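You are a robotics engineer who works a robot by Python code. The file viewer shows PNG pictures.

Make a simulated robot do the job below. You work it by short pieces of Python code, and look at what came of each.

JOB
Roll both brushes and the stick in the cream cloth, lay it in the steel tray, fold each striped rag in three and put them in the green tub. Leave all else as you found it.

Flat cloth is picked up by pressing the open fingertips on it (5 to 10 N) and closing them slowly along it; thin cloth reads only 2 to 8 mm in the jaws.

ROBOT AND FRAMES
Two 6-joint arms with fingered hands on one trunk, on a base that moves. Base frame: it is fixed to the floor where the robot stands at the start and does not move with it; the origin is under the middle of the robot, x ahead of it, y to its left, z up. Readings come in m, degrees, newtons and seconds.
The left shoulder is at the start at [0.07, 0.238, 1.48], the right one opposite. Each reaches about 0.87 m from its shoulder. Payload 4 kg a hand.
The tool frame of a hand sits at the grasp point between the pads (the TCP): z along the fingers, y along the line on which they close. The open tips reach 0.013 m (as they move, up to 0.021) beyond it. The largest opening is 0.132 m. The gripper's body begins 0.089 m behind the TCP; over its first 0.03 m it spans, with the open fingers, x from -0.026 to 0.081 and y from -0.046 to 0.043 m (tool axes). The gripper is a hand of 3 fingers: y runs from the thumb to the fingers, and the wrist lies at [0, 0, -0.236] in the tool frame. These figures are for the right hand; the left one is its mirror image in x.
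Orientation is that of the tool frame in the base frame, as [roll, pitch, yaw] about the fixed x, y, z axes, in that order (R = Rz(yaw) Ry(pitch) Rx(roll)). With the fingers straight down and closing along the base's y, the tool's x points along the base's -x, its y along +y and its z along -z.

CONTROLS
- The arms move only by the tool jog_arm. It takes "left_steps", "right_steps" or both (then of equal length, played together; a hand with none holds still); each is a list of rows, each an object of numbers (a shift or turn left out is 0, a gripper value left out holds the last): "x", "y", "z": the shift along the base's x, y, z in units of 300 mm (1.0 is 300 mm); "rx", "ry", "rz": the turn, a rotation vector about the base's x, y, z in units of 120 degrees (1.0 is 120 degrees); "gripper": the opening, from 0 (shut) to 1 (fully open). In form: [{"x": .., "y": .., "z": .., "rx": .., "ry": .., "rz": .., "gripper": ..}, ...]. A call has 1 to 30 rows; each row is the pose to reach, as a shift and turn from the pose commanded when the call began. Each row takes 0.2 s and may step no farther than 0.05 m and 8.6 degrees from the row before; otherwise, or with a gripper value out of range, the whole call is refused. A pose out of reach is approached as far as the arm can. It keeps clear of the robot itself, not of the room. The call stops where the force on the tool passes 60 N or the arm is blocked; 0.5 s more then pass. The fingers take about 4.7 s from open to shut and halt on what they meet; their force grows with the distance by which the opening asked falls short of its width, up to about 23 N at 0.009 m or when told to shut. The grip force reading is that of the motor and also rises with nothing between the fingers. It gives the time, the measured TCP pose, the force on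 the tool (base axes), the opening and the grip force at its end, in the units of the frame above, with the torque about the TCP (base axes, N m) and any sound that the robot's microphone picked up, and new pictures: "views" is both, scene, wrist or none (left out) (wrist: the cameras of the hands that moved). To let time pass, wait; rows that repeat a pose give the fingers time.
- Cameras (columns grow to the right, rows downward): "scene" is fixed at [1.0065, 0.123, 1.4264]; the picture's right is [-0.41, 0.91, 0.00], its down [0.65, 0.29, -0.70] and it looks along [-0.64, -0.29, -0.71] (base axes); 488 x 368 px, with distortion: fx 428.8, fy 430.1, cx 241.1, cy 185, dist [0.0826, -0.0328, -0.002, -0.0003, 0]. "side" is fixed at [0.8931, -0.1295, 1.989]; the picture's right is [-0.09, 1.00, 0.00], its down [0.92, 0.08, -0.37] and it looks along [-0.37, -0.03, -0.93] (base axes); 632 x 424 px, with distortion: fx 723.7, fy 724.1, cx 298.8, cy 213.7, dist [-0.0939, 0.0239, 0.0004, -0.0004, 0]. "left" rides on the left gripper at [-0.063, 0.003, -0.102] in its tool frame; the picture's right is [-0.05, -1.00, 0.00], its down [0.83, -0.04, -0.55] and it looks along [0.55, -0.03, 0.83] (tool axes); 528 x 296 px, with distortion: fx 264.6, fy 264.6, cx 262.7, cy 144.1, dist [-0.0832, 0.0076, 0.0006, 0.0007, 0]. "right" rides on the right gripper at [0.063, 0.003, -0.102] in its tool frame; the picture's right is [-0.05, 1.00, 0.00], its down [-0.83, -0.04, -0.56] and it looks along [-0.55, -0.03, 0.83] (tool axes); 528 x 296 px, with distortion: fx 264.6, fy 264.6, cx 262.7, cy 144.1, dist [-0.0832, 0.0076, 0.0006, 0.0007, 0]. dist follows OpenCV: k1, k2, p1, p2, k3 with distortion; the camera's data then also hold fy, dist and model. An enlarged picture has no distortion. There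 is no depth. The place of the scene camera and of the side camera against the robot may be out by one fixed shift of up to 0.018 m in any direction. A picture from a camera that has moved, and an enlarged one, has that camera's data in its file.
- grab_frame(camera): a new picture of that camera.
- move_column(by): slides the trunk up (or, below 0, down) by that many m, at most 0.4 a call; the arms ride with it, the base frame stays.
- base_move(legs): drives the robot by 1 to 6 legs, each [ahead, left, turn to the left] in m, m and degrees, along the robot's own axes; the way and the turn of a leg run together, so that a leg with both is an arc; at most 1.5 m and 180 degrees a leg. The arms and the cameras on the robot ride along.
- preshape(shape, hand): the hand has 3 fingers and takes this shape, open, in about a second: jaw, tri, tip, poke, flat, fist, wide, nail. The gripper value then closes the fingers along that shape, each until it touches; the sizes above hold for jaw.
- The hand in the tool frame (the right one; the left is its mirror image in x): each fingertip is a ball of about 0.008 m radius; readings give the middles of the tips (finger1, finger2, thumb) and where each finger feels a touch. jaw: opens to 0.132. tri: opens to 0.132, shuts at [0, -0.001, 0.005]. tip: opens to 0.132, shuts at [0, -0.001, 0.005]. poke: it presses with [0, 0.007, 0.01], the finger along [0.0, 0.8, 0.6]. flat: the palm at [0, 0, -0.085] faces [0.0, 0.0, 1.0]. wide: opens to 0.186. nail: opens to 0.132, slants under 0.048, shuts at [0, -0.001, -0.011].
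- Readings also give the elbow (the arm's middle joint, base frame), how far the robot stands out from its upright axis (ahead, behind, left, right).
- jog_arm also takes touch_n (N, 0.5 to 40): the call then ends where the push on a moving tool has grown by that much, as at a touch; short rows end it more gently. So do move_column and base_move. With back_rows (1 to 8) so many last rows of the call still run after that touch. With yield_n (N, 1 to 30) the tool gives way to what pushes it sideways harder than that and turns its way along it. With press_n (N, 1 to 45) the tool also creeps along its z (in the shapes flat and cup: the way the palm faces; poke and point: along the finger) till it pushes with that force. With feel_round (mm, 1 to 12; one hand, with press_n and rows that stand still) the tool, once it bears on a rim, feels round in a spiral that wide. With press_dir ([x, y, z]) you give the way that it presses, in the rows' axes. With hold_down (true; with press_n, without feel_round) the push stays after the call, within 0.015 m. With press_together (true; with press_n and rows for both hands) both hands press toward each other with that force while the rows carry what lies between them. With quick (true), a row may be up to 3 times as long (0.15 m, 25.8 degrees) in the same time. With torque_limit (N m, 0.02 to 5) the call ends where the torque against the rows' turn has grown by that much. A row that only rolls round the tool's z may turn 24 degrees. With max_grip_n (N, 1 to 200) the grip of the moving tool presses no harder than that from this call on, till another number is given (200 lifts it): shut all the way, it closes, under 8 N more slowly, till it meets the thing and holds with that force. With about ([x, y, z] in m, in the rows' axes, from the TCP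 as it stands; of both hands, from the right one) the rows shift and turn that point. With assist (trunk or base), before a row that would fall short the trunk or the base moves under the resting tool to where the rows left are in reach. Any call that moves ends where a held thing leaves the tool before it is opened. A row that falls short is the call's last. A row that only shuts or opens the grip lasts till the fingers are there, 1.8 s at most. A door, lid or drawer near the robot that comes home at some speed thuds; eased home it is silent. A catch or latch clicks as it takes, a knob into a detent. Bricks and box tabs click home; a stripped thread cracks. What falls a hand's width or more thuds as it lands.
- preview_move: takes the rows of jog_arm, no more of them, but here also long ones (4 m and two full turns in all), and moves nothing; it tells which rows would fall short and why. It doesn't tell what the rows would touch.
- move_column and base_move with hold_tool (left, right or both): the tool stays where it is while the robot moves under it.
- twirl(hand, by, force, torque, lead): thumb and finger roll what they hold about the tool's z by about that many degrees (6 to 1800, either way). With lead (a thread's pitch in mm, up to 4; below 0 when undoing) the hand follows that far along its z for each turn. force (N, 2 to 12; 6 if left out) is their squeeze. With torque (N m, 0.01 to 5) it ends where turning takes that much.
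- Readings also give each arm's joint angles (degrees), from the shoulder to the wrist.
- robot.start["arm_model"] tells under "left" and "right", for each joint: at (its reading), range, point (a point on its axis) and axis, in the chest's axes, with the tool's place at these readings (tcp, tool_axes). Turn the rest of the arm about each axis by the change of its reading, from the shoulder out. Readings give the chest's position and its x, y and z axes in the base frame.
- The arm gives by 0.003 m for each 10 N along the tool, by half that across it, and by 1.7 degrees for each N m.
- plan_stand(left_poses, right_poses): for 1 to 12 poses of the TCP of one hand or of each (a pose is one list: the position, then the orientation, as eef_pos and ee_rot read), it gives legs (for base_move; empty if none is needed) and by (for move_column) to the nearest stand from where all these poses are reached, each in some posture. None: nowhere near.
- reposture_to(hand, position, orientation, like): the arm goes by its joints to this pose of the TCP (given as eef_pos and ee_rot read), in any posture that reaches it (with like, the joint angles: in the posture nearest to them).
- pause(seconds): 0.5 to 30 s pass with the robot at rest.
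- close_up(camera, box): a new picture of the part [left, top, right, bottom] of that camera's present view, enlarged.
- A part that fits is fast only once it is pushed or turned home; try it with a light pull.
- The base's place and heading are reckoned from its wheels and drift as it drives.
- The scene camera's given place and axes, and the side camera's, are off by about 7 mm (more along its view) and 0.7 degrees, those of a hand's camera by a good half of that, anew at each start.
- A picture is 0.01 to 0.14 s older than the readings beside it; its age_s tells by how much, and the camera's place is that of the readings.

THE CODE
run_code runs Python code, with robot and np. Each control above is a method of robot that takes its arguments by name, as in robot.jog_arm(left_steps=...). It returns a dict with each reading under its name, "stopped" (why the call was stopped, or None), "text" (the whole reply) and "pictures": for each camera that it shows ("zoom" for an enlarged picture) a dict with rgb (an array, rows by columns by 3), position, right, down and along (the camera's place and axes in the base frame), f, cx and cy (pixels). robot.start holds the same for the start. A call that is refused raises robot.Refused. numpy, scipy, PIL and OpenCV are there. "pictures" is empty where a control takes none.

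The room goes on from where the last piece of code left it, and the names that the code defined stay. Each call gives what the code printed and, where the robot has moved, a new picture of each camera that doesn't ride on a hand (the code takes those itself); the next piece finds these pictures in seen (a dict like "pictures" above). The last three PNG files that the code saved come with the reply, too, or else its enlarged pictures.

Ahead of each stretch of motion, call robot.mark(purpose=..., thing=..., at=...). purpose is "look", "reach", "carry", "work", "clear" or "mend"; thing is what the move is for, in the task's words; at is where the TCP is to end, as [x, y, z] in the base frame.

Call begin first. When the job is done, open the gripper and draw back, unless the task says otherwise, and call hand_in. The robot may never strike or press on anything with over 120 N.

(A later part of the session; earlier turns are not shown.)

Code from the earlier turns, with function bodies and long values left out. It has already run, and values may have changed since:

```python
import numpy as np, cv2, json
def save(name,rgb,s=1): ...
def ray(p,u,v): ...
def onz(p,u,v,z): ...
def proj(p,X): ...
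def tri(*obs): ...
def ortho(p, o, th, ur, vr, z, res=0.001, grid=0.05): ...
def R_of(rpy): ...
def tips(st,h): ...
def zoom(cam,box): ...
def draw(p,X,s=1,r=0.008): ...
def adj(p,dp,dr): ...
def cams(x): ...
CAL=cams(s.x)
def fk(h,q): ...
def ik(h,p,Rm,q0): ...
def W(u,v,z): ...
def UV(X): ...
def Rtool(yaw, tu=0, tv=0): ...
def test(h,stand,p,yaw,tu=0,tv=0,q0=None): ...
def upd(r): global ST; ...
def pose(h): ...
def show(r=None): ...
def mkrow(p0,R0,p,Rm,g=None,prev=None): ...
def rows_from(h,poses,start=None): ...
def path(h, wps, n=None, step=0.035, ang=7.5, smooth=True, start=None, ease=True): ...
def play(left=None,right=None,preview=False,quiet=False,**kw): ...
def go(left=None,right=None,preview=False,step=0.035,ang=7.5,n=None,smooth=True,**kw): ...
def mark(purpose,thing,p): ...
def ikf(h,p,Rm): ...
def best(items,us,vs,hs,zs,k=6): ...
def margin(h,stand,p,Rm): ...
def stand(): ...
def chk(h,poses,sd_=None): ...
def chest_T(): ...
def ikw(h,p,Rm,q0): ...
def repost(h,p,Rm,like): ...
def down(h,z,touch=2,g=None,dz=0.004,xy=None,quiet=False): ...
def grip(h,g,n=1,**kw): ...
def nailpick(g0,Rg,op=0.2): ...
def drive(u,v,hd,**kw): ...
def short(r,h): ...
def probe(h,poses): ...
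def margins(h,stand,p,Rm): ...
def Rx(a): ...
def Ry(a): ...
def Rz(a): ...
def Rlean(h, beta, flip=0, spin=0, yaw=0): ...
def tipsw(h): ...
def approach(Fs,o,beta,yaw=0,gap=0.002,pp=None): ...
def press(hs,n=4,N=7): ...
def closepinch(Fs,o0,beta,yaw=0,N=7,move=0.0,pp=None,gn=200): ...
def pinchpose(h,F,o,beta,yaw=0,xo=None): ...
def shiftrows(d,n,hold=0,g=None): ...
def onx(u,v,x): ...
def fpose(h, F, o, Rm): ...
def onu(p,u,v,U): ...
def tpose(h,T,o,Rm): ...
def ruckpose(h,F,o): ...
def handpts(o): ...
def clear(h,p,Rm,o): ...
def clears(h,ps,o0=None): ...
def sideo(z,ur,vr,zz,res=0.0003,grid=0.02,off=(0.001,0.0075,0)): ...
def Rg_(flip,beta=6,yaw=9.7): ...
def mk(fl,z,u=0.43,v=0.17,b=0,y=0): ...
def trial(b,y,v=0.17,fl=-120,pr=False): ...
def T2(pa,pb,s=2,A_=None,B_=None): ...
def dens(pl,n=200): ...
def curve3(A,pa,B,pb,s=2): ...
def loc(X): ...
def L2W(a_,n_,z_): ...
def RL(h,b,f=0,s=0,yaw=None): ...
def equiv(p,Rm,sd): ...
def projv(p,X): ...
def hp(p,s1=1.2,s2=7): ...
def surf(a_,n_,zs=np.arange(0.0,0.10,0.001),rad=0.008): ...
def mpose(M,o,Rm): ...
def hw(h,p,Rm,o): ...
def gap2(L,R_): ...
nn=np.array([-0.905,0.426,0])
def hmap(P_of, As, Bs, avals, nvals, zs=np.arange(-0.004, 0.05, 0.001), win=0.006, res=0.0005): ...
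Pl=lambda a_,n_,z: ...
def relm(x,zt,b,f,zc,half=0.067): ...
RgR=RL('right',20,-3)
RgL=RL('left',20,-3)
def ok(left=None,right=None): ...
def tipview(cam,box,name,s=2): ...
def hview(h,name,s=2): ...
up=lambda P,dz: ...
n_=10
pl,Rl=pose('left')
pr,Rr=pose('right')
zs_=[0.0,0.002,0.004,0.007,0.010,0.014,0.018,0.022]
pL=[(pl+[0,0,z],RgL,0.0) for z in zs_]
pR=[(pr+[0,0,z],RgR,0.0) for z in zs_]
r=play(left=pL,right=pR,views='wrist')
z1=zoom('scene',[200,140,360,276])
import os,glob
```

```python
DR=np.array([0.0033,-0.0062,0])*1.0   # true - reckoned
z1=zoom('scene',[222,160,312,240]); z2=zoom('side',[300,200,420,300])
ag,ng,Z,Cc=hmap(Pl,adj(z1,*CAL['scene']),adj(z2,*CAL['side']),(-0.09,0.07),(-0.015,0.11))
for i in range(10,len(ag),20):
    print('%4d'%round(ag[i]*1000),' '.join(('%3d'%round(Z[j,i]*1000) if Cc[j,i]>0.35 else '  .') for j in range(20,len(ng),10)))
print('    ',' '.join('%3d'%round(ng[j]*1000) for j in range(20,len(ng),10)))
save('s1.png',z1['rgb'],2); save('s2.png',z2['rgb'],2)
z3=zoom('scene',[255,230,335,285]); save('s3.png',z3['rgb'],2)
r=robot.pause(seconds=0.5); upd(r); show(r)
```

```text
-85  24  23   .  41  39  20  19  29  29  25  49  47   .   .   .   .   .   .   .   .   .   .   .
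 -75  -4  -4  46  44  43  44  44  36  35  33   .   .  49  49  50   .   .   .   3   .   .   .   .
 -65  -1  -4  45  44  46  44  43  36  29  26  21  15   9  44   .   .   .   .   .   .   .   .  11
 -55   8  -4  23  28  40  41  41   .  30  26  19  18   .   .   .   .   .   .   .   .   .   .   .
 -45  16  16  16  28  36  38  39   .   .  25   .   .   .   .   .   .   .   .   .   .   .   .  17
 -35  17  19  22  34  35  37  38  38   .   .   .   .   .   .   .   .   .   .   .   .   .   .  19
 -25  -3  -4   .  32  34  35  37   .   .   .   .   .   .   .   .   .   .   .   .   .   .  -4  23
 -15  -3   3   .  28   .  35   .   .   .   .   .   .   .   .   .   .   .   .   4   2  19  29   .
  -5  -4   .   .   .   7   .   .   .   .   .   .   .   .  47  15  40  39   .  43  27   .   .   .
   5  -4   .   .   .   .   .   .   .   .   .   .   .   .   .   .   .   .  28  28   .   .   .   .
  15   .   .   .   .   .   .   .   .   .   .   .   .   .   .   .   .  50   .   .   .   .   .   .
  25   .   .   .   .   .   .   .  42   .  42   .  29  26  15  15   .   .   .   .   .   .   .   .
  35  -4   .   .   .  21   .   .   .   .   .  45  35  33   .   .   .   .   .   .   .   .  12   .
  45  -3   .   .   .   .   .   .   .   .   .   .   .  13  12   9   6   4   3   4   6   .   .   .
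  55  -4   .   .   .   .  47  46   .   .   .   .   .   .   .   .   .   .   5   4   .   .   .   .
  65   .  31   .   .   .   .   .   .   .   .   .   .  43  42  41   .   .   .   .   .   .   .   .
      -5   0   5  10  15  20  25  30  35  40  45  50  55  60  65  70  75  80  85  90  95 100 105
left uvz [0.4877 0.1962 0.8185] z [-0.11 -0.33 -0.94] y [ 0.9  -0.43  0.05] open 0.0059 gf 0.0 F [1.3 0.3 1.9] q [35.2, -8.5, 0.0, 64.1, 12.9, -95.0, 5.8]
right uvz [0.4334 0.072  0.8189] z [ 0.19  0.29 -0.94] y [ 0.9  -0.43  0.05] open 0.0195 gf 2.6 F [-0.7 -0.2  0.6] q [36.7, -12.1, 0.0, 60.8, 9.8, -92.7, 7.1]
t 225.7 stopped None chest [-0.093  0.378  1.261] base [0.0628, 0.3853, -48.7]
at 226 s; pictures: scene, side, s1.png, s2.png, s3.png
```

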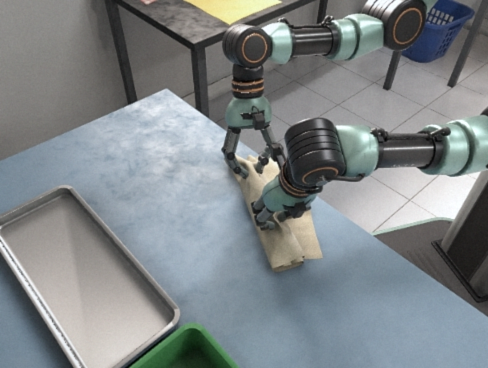

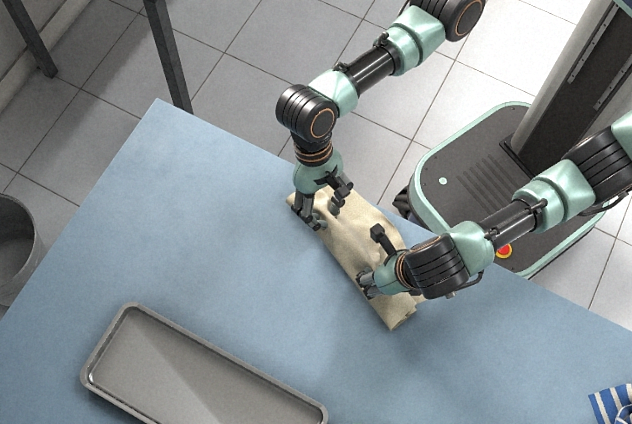

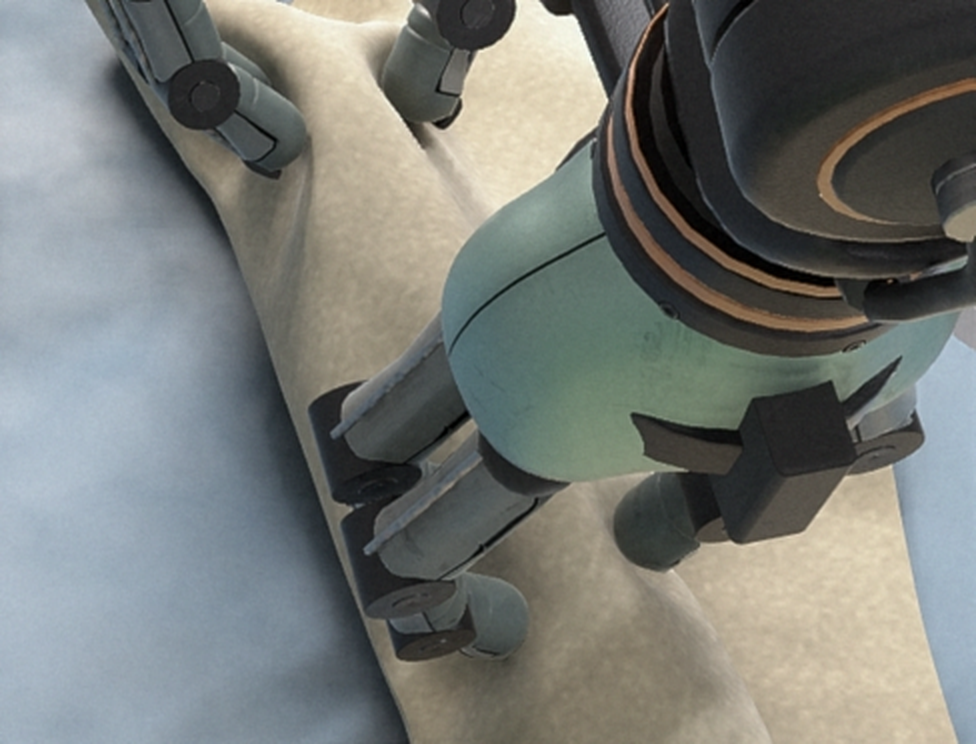

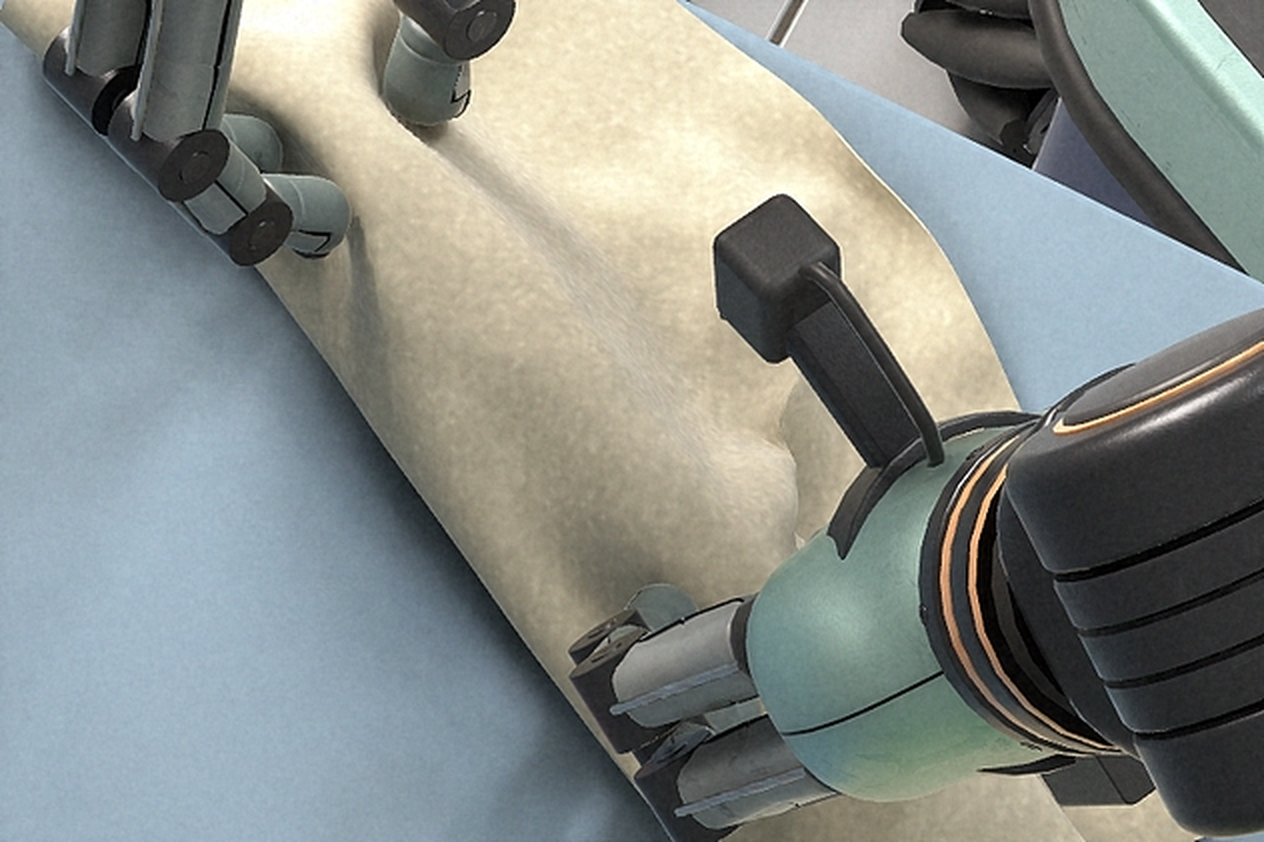

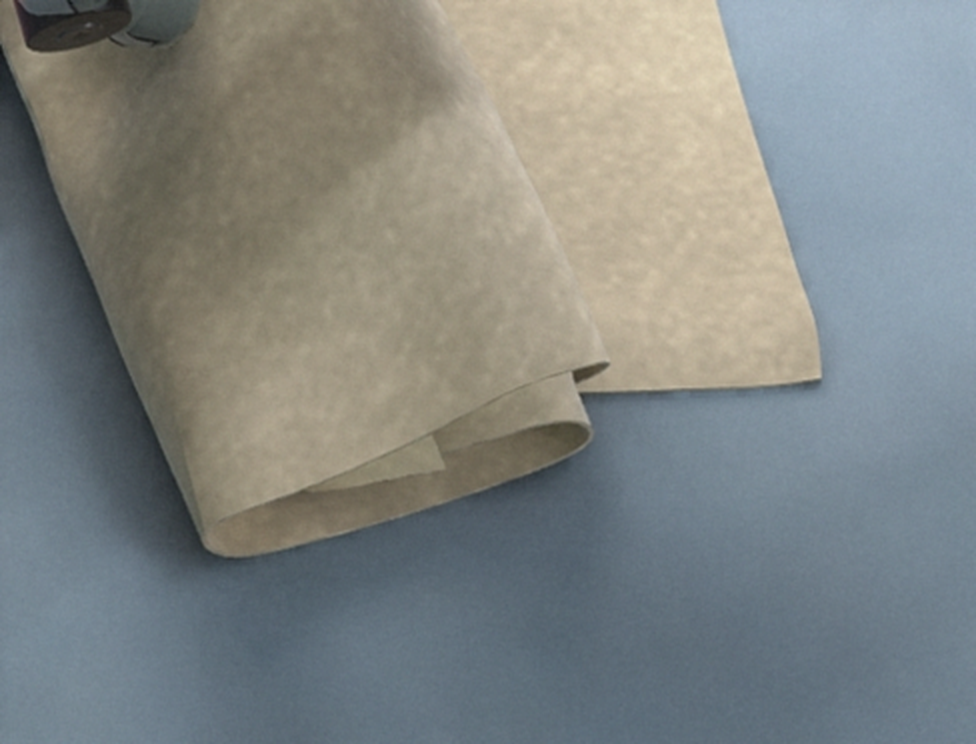

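```python
r=robot.pause(seconds=0.5); upd(r); show(r)
print(loc(tipsw('left')),loc(tipsw('right')))
hview('left','s2.png'); hview('right','s3.png')
z1=zoom('scene',[200,140,360,276]); save('s1.png',z1['rgb'],2)
```

```text
left uvz [0.4877 0.1962 0.8204] z [-0.11 -0.33 -0.94] y [ 0.9  -0.43  0.05] open 0.0 gf 5.1 F [0.8 0.6 4.8] q [35.4, -8.5, 0.0, 64.2, 13.0, -95.2, 5.8]
right uvz [0.4332 0.0719 0.8191] z [ 0.19  0.29 -0.94] y [ 0.9  -0.43  0.05] open 0.013 gf 3.0 F [-0.5 -0.2  0.8] q [36.8, -12.1, 0.0, 60.7, 9.9, -92.6, 7.1]
t 227.2 stopped None chest [-0.093  0.378  1.261] base [0.0628, 0.3853, -48.7]
  | left_touch: [-, -, [0.005, -0.0134, 0.0155]]
[[0.053  0.0308 0.0408]
 [0.0745 0.0239 0.0305]
 [0.0637 0.0436 0.035 ]] [[-0.0578  0.0174  0.0399]
 [-0.0803  0.0155  0.031 ]
 [-0.0696  0.0419  0.0346]]
at 227 s; pictures: scene, side, s2.png, s3.png, s1.png
```

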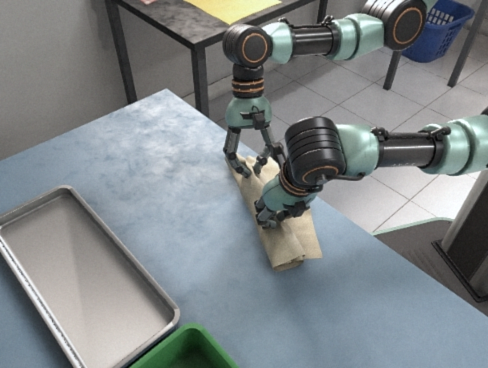

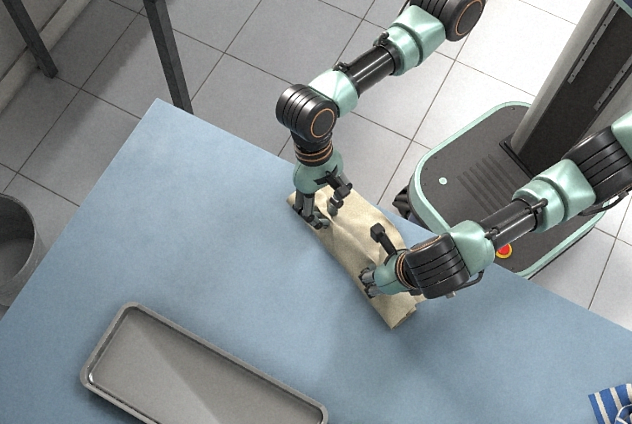

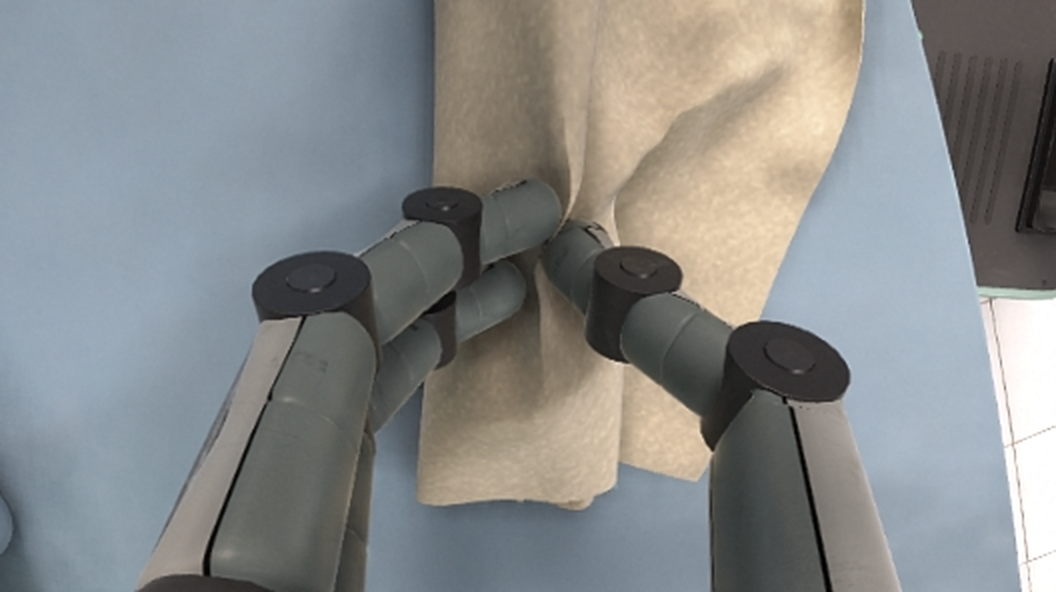

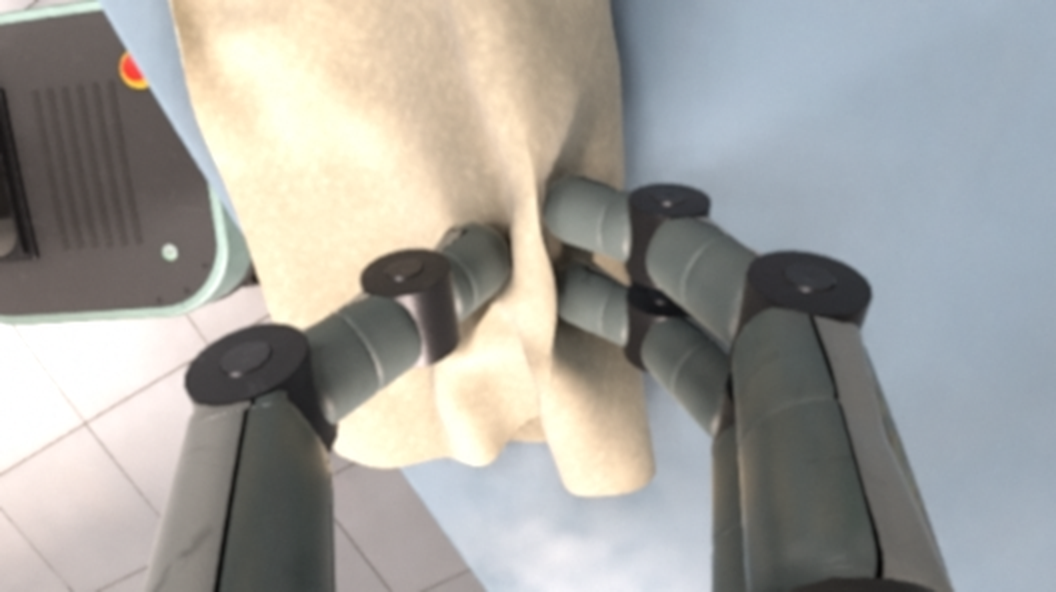

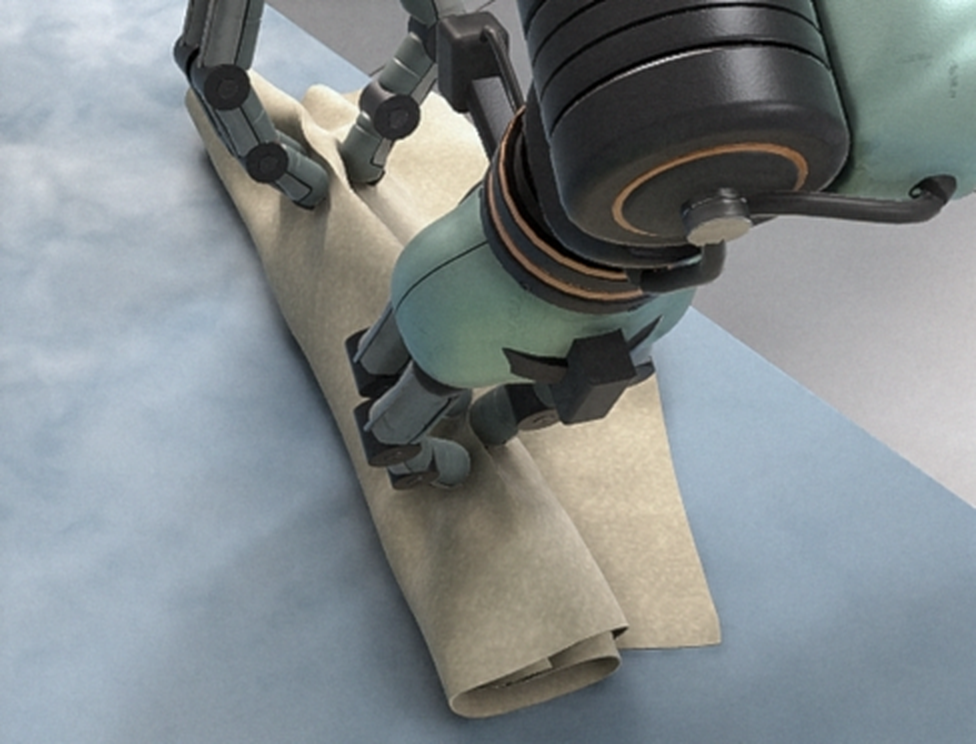

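```python
pl,Rl=pose('left'); pr,Rr=pose('right')
mark('mend','cream cloth roll',L2W(0.05,0.038,0.018))
tg=L2W(0.052,0.038,0.045)
pL=[(pl+(tg-pl)*min(1,(i+1)/8),RgL,0.07/0.132) for i in range(12)]
pR=[(pr,RgR,0.0) for i in range(12)]
r=play(left=pL,right=pR,max_grip_n=14,views='wrist')
print(loc(tipsw('left')),loc(tipsw('right')))
save('s2.png',r['pictures']['left']['rgb'],2); save('s3.png',r['pictures']['right']['rgb'],2)
z1=zoom('scene',[200,140,360,276]); save('s1.png',z1['rgb'],2)
cl=adj(r['pictures']['left'],*CAL['left'])
```

```text
left uvz [0.4774 0.1862 0.8228] z [-0.11 -0.33 -0.94] y [ 0.9  -0.43  0.05] open 0.0694 gf 0.0 F [1.2 0.3 1.2] q [34.4, -10.3, 0.0, 65.8, 11.3, -95.8, 6.6]
right uvz [0.4334 0.0719 0.8188] z [ 0.19  0.29 -0.94] y [ 0.9  -0.43  0.05] open 0.0037 gf 6.2 F [-0.7 -0.1  1. ] q [36.7, -12.1, 0.0, 60.8, 9.8, -92.7, 7.1]
t 229.8 stopped None chest [-0.093  0.378  1.261] base [0.0628, 0.3853, -48.7]
  | left joints allow a turn about the tool's z of: [170.0, -160.0]
  | right joints allow a turn about the tool's z of: [160.0, -180.0]
[[ 0.0388 -0.0037  0.0438]
 [ 0.0614 -0.0056  0.0357]
 [ 0.0505  0.0818  0.037 ]] [[-0.0582  0.0223  0.0404]
 [-0.0812  0.0231  0.032 ]
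 [-0.0693  0.0357  0.0363]]
at 230 s; pictures: scene, side, s2.png, s3.png, s1.png
```

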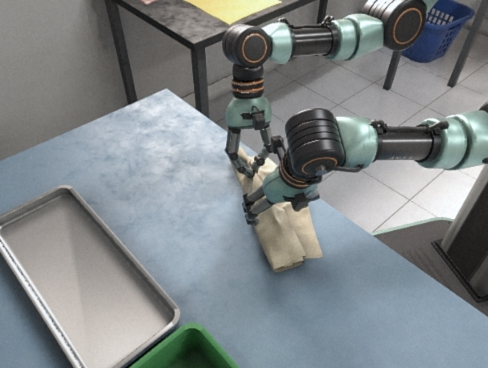

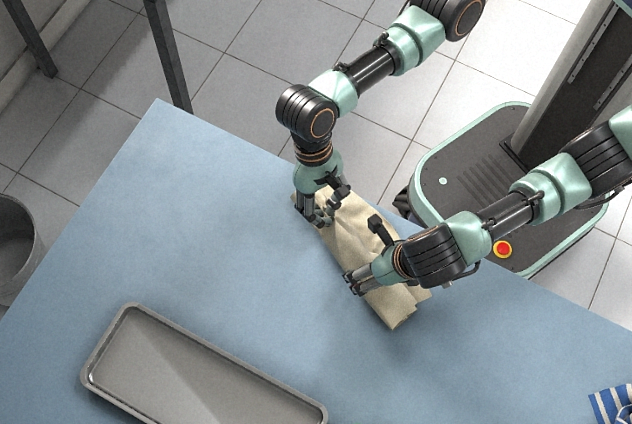

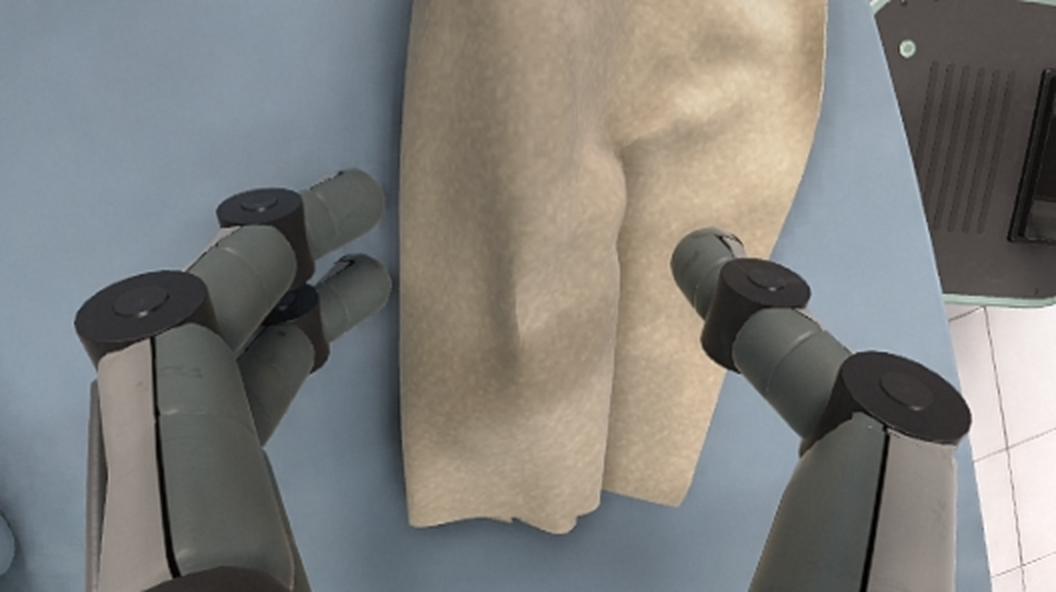

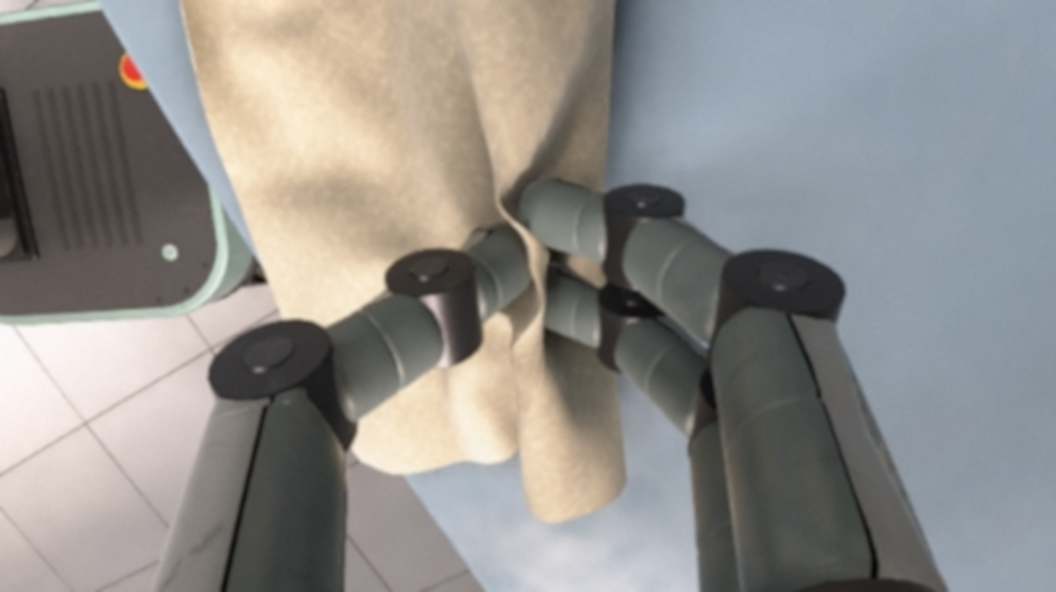

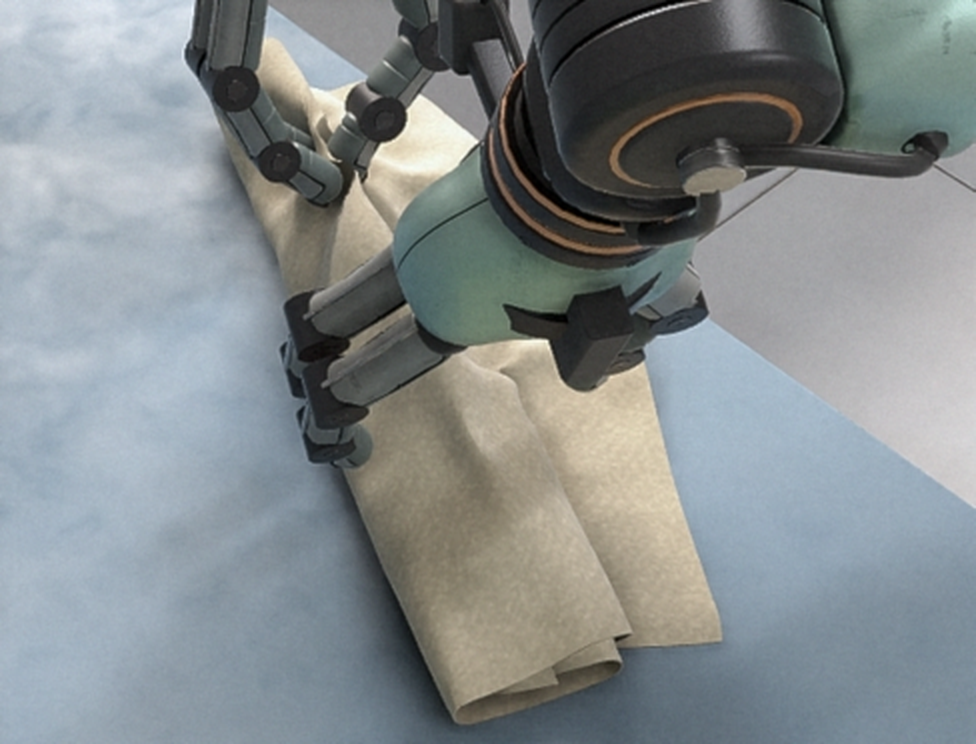

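```python
for x,y,z in [(400,250,0.79),(618,250,0.792),(760,270,0.781),(510,300,0.808)]: print(loc(UV(onz(cl,x/2,y/2,z))))
pl,Rl=pose('left')
GL=(L2W(0.050,0.036,0.0178),RgL,0.064/0.132)
pL=path('left',[(L2W(0.051,0.037,0.03),RgL,0.066/0.132),GL],n=5)
print(chk('left',pL),gap2(GL,(*pose('right'),0.03)))
r=play(left=pL,touch_n=4,quiet=True); print(r['stopped'])
pl,Rl=pose('left')
pL=[(pl-nn*0.003*min(1,(i+1)/4),RgL,0.0) for i in range(5)]
r=play(left=pL,max_grip_n=8,views='wrist')
print(loc(tipsw('left')))
save('s2.png',r['pictures']['left']['rgb'],2)
z1=zoom('scene',[200,140,360,276]); save('s1.png',z1['rgb'],2)
```

```text
[[0.0544 0.0026 0.01  ]]
[[0.0507 0.0656 0.012 ]]
[[0.0561 0.1119 0.001 ]]
[[0.063  0.0362 0.028 ]]
(0.024, 'abd', 0) 0.022185018704295
None
left uvz [0.4815 0.1826 0.7991] z [-0.1  -0.33 -0.94] y [ 0.9  -0.43  0.06] open 0.0325 gf 0.1 F [1.3 0.3 3.4] q [34.9, -10.1, 0.0, 60.8, 11.1, -90.7, 5.4]
right uvz [0.4332 0.072  0.8189] z [ 0.19  0.29 -0.94] y [ 0.9  -0.43  0.05] open 0.0034 gf 6.6 F [-0.2 -0.2  0.6] q [36.7, -12.1, 0.0, 60.8, 9.9, -92.6, 7.1]
t 232.8 stopped None chest [-0.093  0.378  1.261] base [0.0628, 0.3853, -48.7]
  | left_touch: [-, [0.0109, 0.0218, 0.0065], -]
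  | left joints allow a turn about the tool's z of: [170.0, -160.0]
[[0.0369 0.0088 0.0189]
 [0.059  0.0043 0.0106]
 [0.0486 0.0603 0.0121]]
at 233 s; pictures: scene, side, s2.png, s1.png
```

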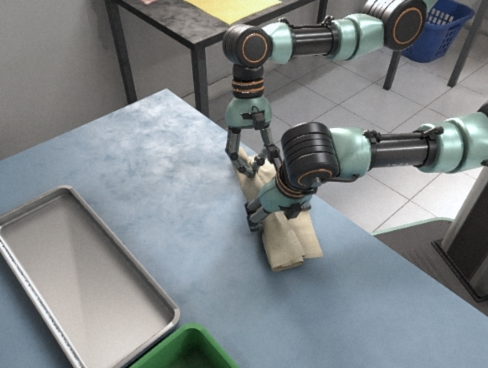

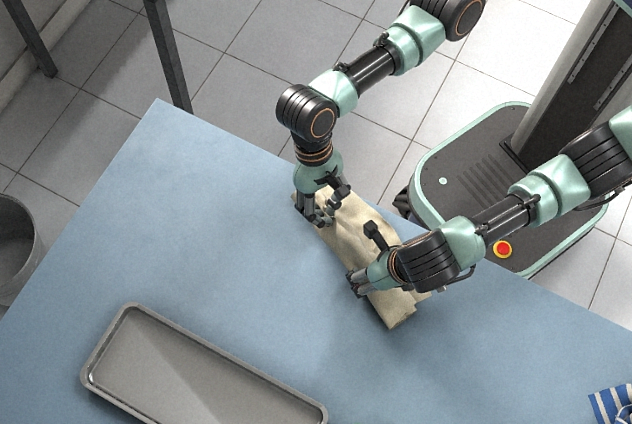

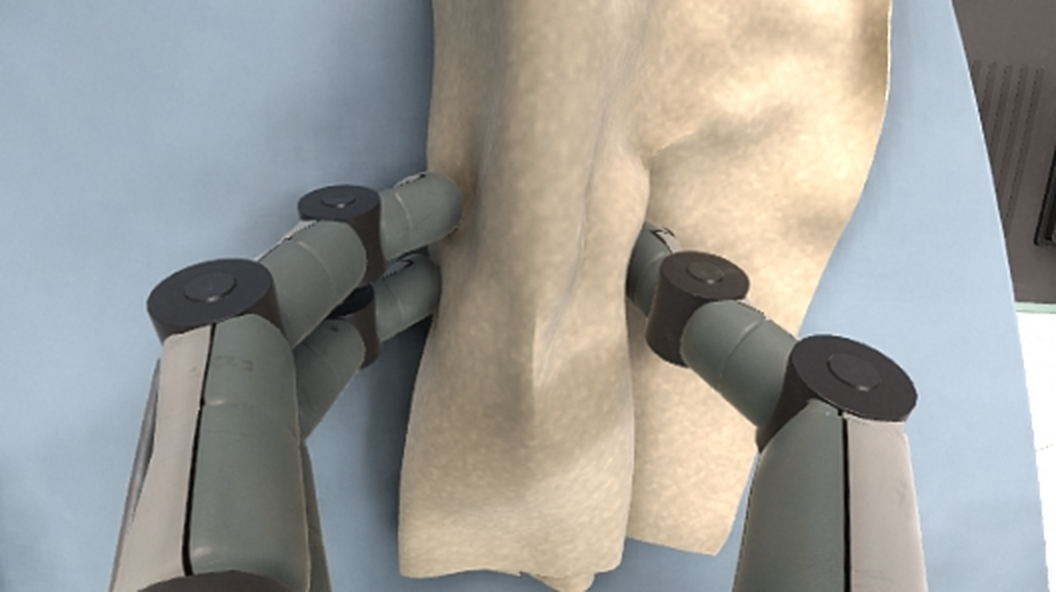

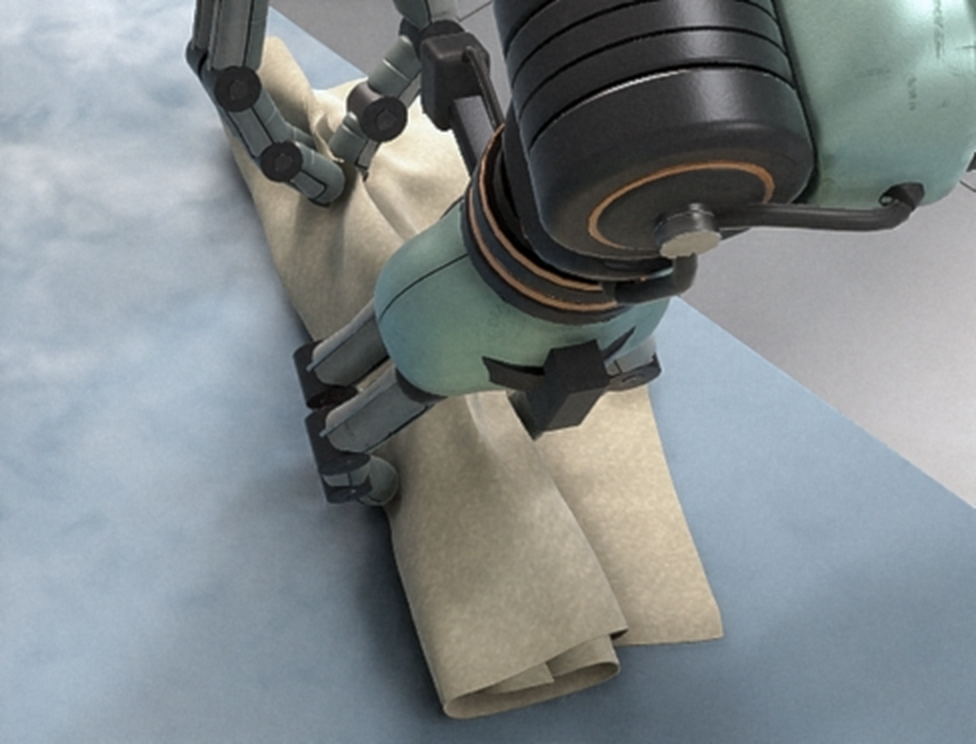

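```python
pl,Rl=pose('left')
zs_=[0,0]+[0.0013*(i+1) for i in range(14)]
pL=[(pl+[0,0,z],RgL,0.0) for z in zs_]
r=play(left=pL,max_grip_n=10,views='wrist')
print(loc(tipsw('left')))
save('s2.png',r['pictures']['left']['rgb'],2)
z1=zoom('scene',[200,140,360,276]); save('s1.png',z1['rgb'],2)
```

```text
left uvz [0.4816 0.1827 0.8157] z [-0.11 -0.33 -0.94] y [ 0.9  -0.43  0.05] open 0.0208 gf 6.4 F [1.1 0.3 0.5] q [35.4, -10.1, 0.0, 62.9, 11.7, -93.8, 6.3]
right uvz [0.4335 0.0719 0.8188] z [ 0.19  0.29 -0.94] y [ 0.9  -0.42  0.05] open 0.0034 gf 6.1 F [-0.7 -0.5  1. ] q [36.7, -12.1, 0.0, 60.8, 9.9, -92.7, 7.1]
t 236.9 stopped None chest [-0.092  0.378  1.261] base [0.0628, 0.3853, -48.7]
  | left joints allow a turn about the tool's z of: [170.0, -160.0]
[[0.0371 0.0187 0.0345]
 [0.0602 0.0142 0.0273]
 [0.0488 0.0535 0.0306]]
at 237 s; pictures: scene, side, s2.png, s1.png
```

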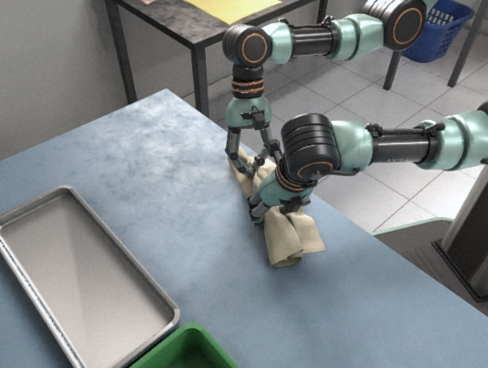

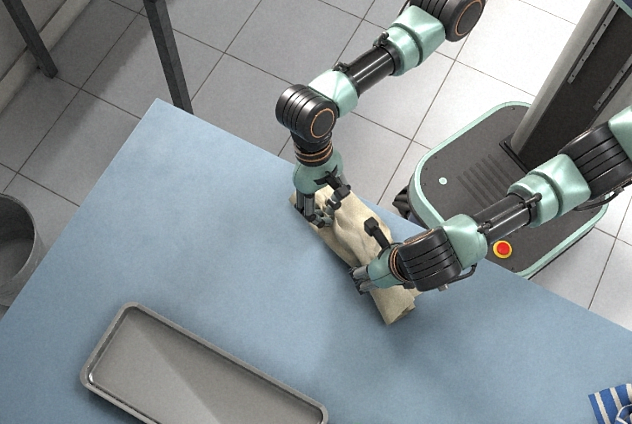

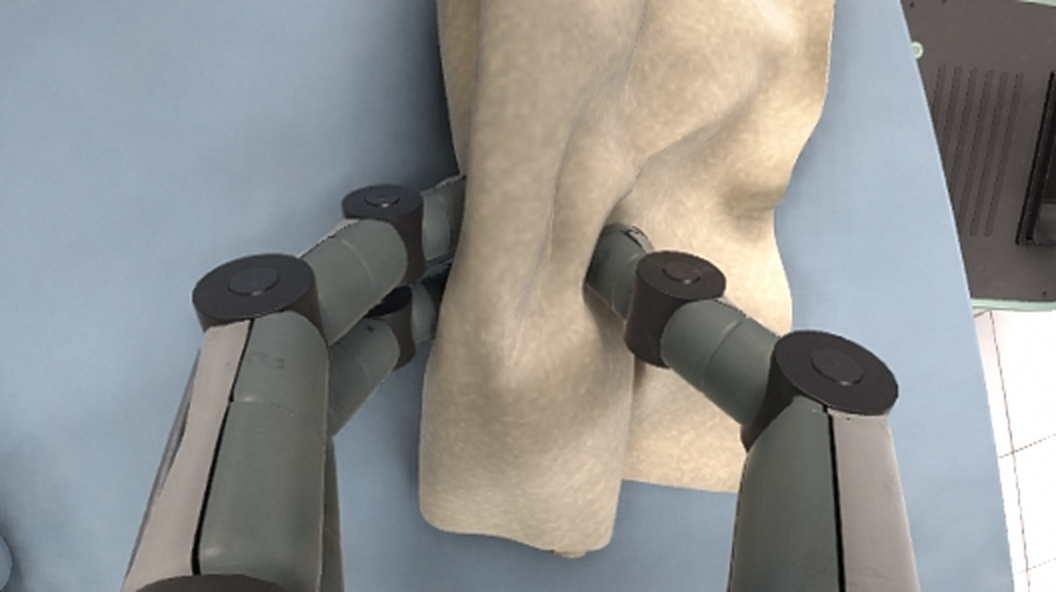

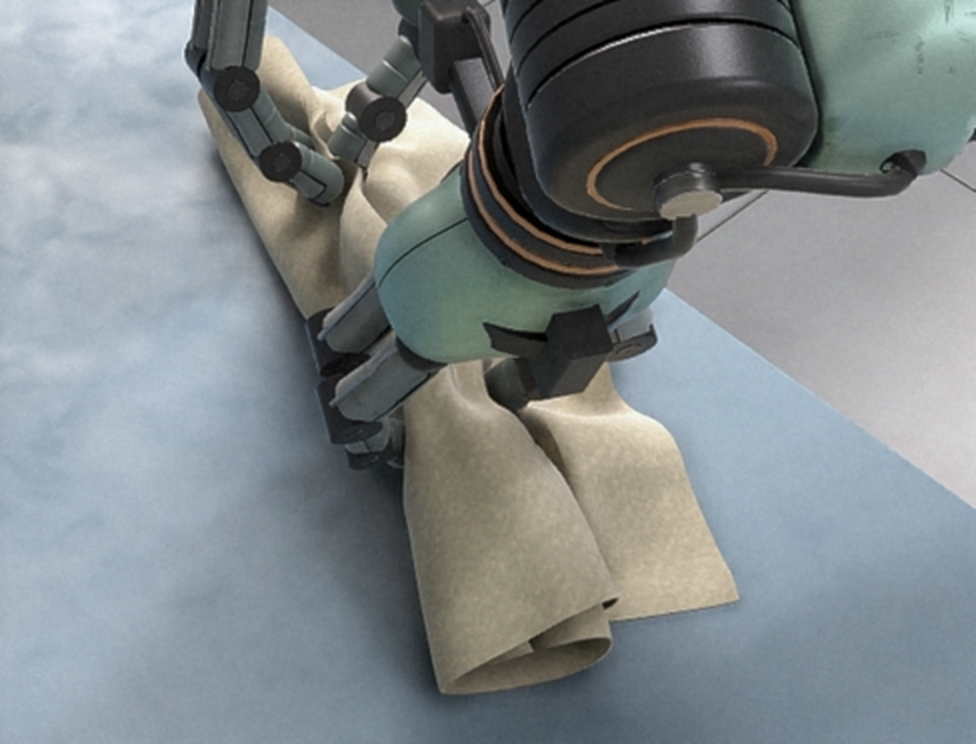

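```python
pl,Rl=pose('left'); pr,Rr=pose('right')
n_=9
mark('carry','cream cloth roll',[0.80,-0.03,0.80])
pL=[(pl+[0,0,0.014*(i+1)/n_],RgL,0.0) for i in range(n_)]; pR=[(pr+[0,0,0.028*(i+1)/n_],RgR,0.0) for i in range(n_)]
r=play(left=pL,right=pR,views='wrist')
save('s2.png',r['pictures']['left']['rgb'],2); save('s3.png',r['pictures']['right']['rgb'],2)
z1=zoom('scene',[200,130,370,276]); save('s1.png',z1['rgb'],2)
```

```text
left uvz [0.4821 0.1823 0.8299] z [-0.1  -0.33 -0.94] y [ 0.9  -0.42  0.05] open 0.0201 gf 10.3 F [1.  0.4 0.5] q [35.7, -10.5, 0.0, 65.0, 11.0, -96.0, 7.2]
right uvz [0.4334 0.0716 0.8472] z [ 0.19  0.29 -0.94] y [ 0.9  -0.42  0.05] open 0.0034 gf 6.4 F [-0.6 -0.1  0.4] q [37.3, -12.6, 0.0, 65.0, 9.6, -97.3, 8.2]
t 239.1 stopped None chest [-0.092  0.378  1.261] base [0.0628, 0.3853, -48.7]
  | left_touch: [-, -, [-0.0013, -0.0125, 0.0052]]
  | left joints allow a turn about the tool's z of: [180.0, -160.0]
  | right joints allow a turn about the tool's z of: [160.0, -180.0]
at 239 s; pictures: scene, side, s2.png, s3.png, s1.png
```

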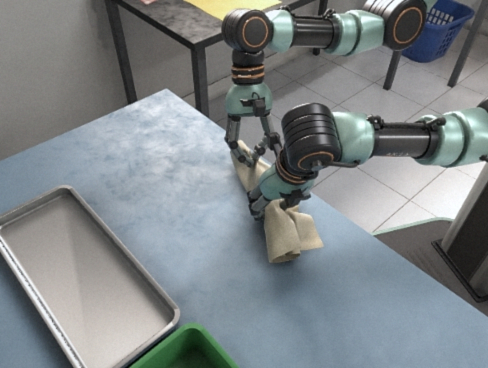

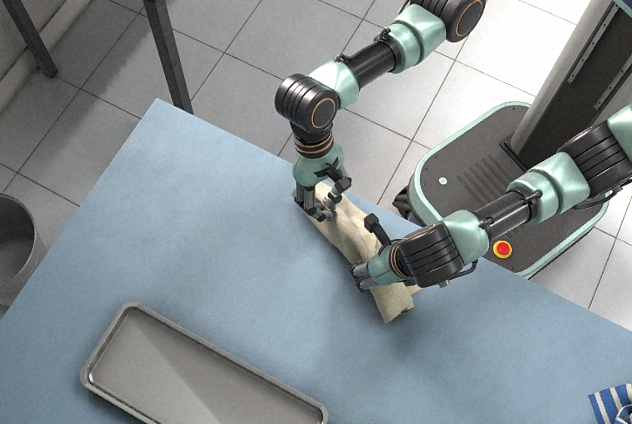

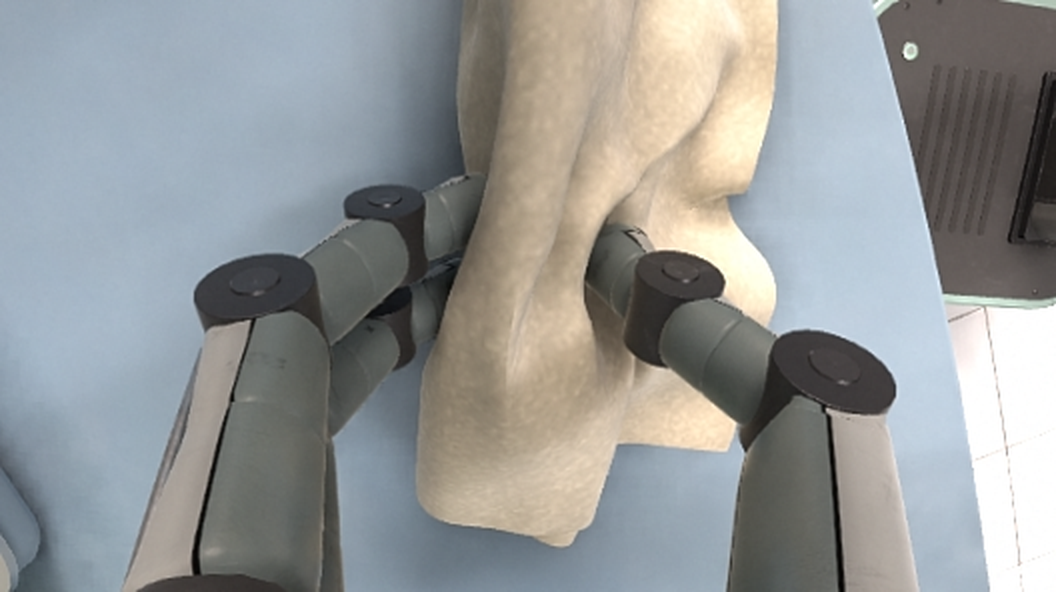

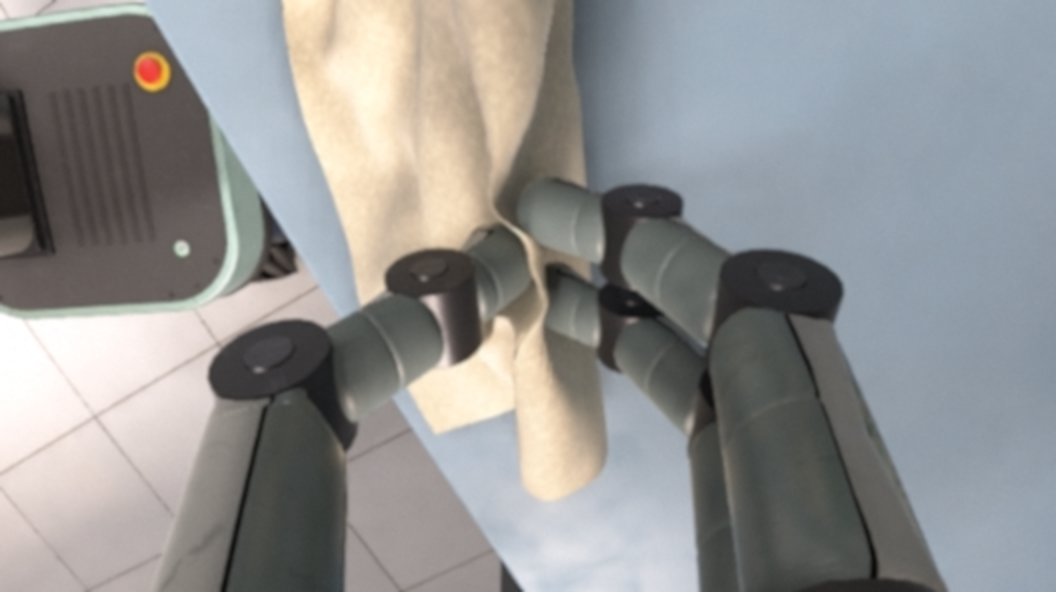

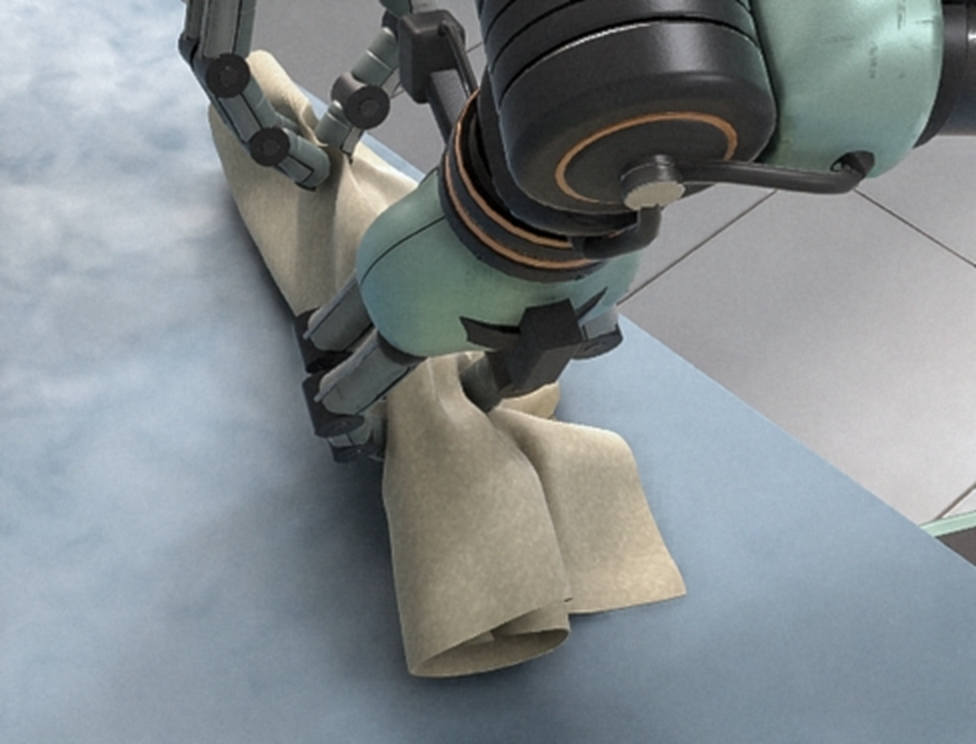

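```python
z1=zoom('scene',[215,130,295,210]); z2=zoom('side',[280,165,370,260]); z3=zoom('right',[130,60,400,296])
save('s1.png',z1['rgb'],2); save('s2.png',z2['rgb'],2); save('s3.png',z3['rgb'],2)
ag,ng,Z,Cc=hmap(Pl,adj(z1,*CAL['scene']),adj(z2,*CAL['side']),(-0.15,0.03),(-0.015,0.09),zs=np.arange(-0.004,0.08,0.001))
for i in range(10,len(ag),24):
    print('%4d'%round(ag[i]*1000),' '.join(('%3d'%round(Z[j,i]*1000) if Cc[j,i]>0.35 else '  .') for j in range(20,len(ng),10)))
print('    ',' '.join('%3d'%round(ng[j]*1000) for j in range(20,len(ng),10)))
```

```text
-145  33  34  -1  21  19  16   .  37   .   .   .   .   .   .   .  -3  -4  31  28
-133  27  22  23   .   .   .  37  34   .   .   0   0   .   .   .  -2  -2   .   .
-121   8   5  -4  63  63   .   .   .  16  13   .   .   .  70  69   .  29   .   .
-109  16   0  -1  28   .   .  61  26  25  21   .  67  15  16  22   .   1  38  23
 -97  23   4   3   1  69  69  30  32  79   .  62   .   .  42   .   8   .   .  -1
 -85   7   2   1  -4   .  72  30  76  79  77  68  18   .   .   .  22  20  14  -1
 -73  -4  -3   3  -3  76  75  72  72  20  66  74  76  78   .   .  32  33   .   0
 -61  77   5   5   4  42  73  69   .  15  -4   .   .   .   .   .   .   .   .   2
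 -49  -4  11  11  39  43  64  64   .   .   .   .   7   5   .   .   .  48  47   8
 -37   .   .  -2   2  62  61  51   .   .   .   .   .   .   .   .   .  47   .   .
 -25   .  12  11  56  59  59   .   .   .   .   .   .   .   .   .   .   .  67  65
 -13   .   .   .  54  53  11  11   .   .   .   .   .   .   .  66   .   .  72  72
  -1   .   .   .   7   6   .   .   .   .   .   .   .   .   .   .   .   .   .   .
  11   .   .  58   .   .   .   .   .   .   .   .   .  79  28   .  -1  -3   .   .
  23   .   .   .   .   .   .   .   .   .   .  18  52   .  21  19  16  15   .  23
      -5   0   5  10  15  20  25  30  35  40  45  50  55  60  65  70  75  80  85
at 239 s; pictures: s1.png, s2.png, s3.png
```

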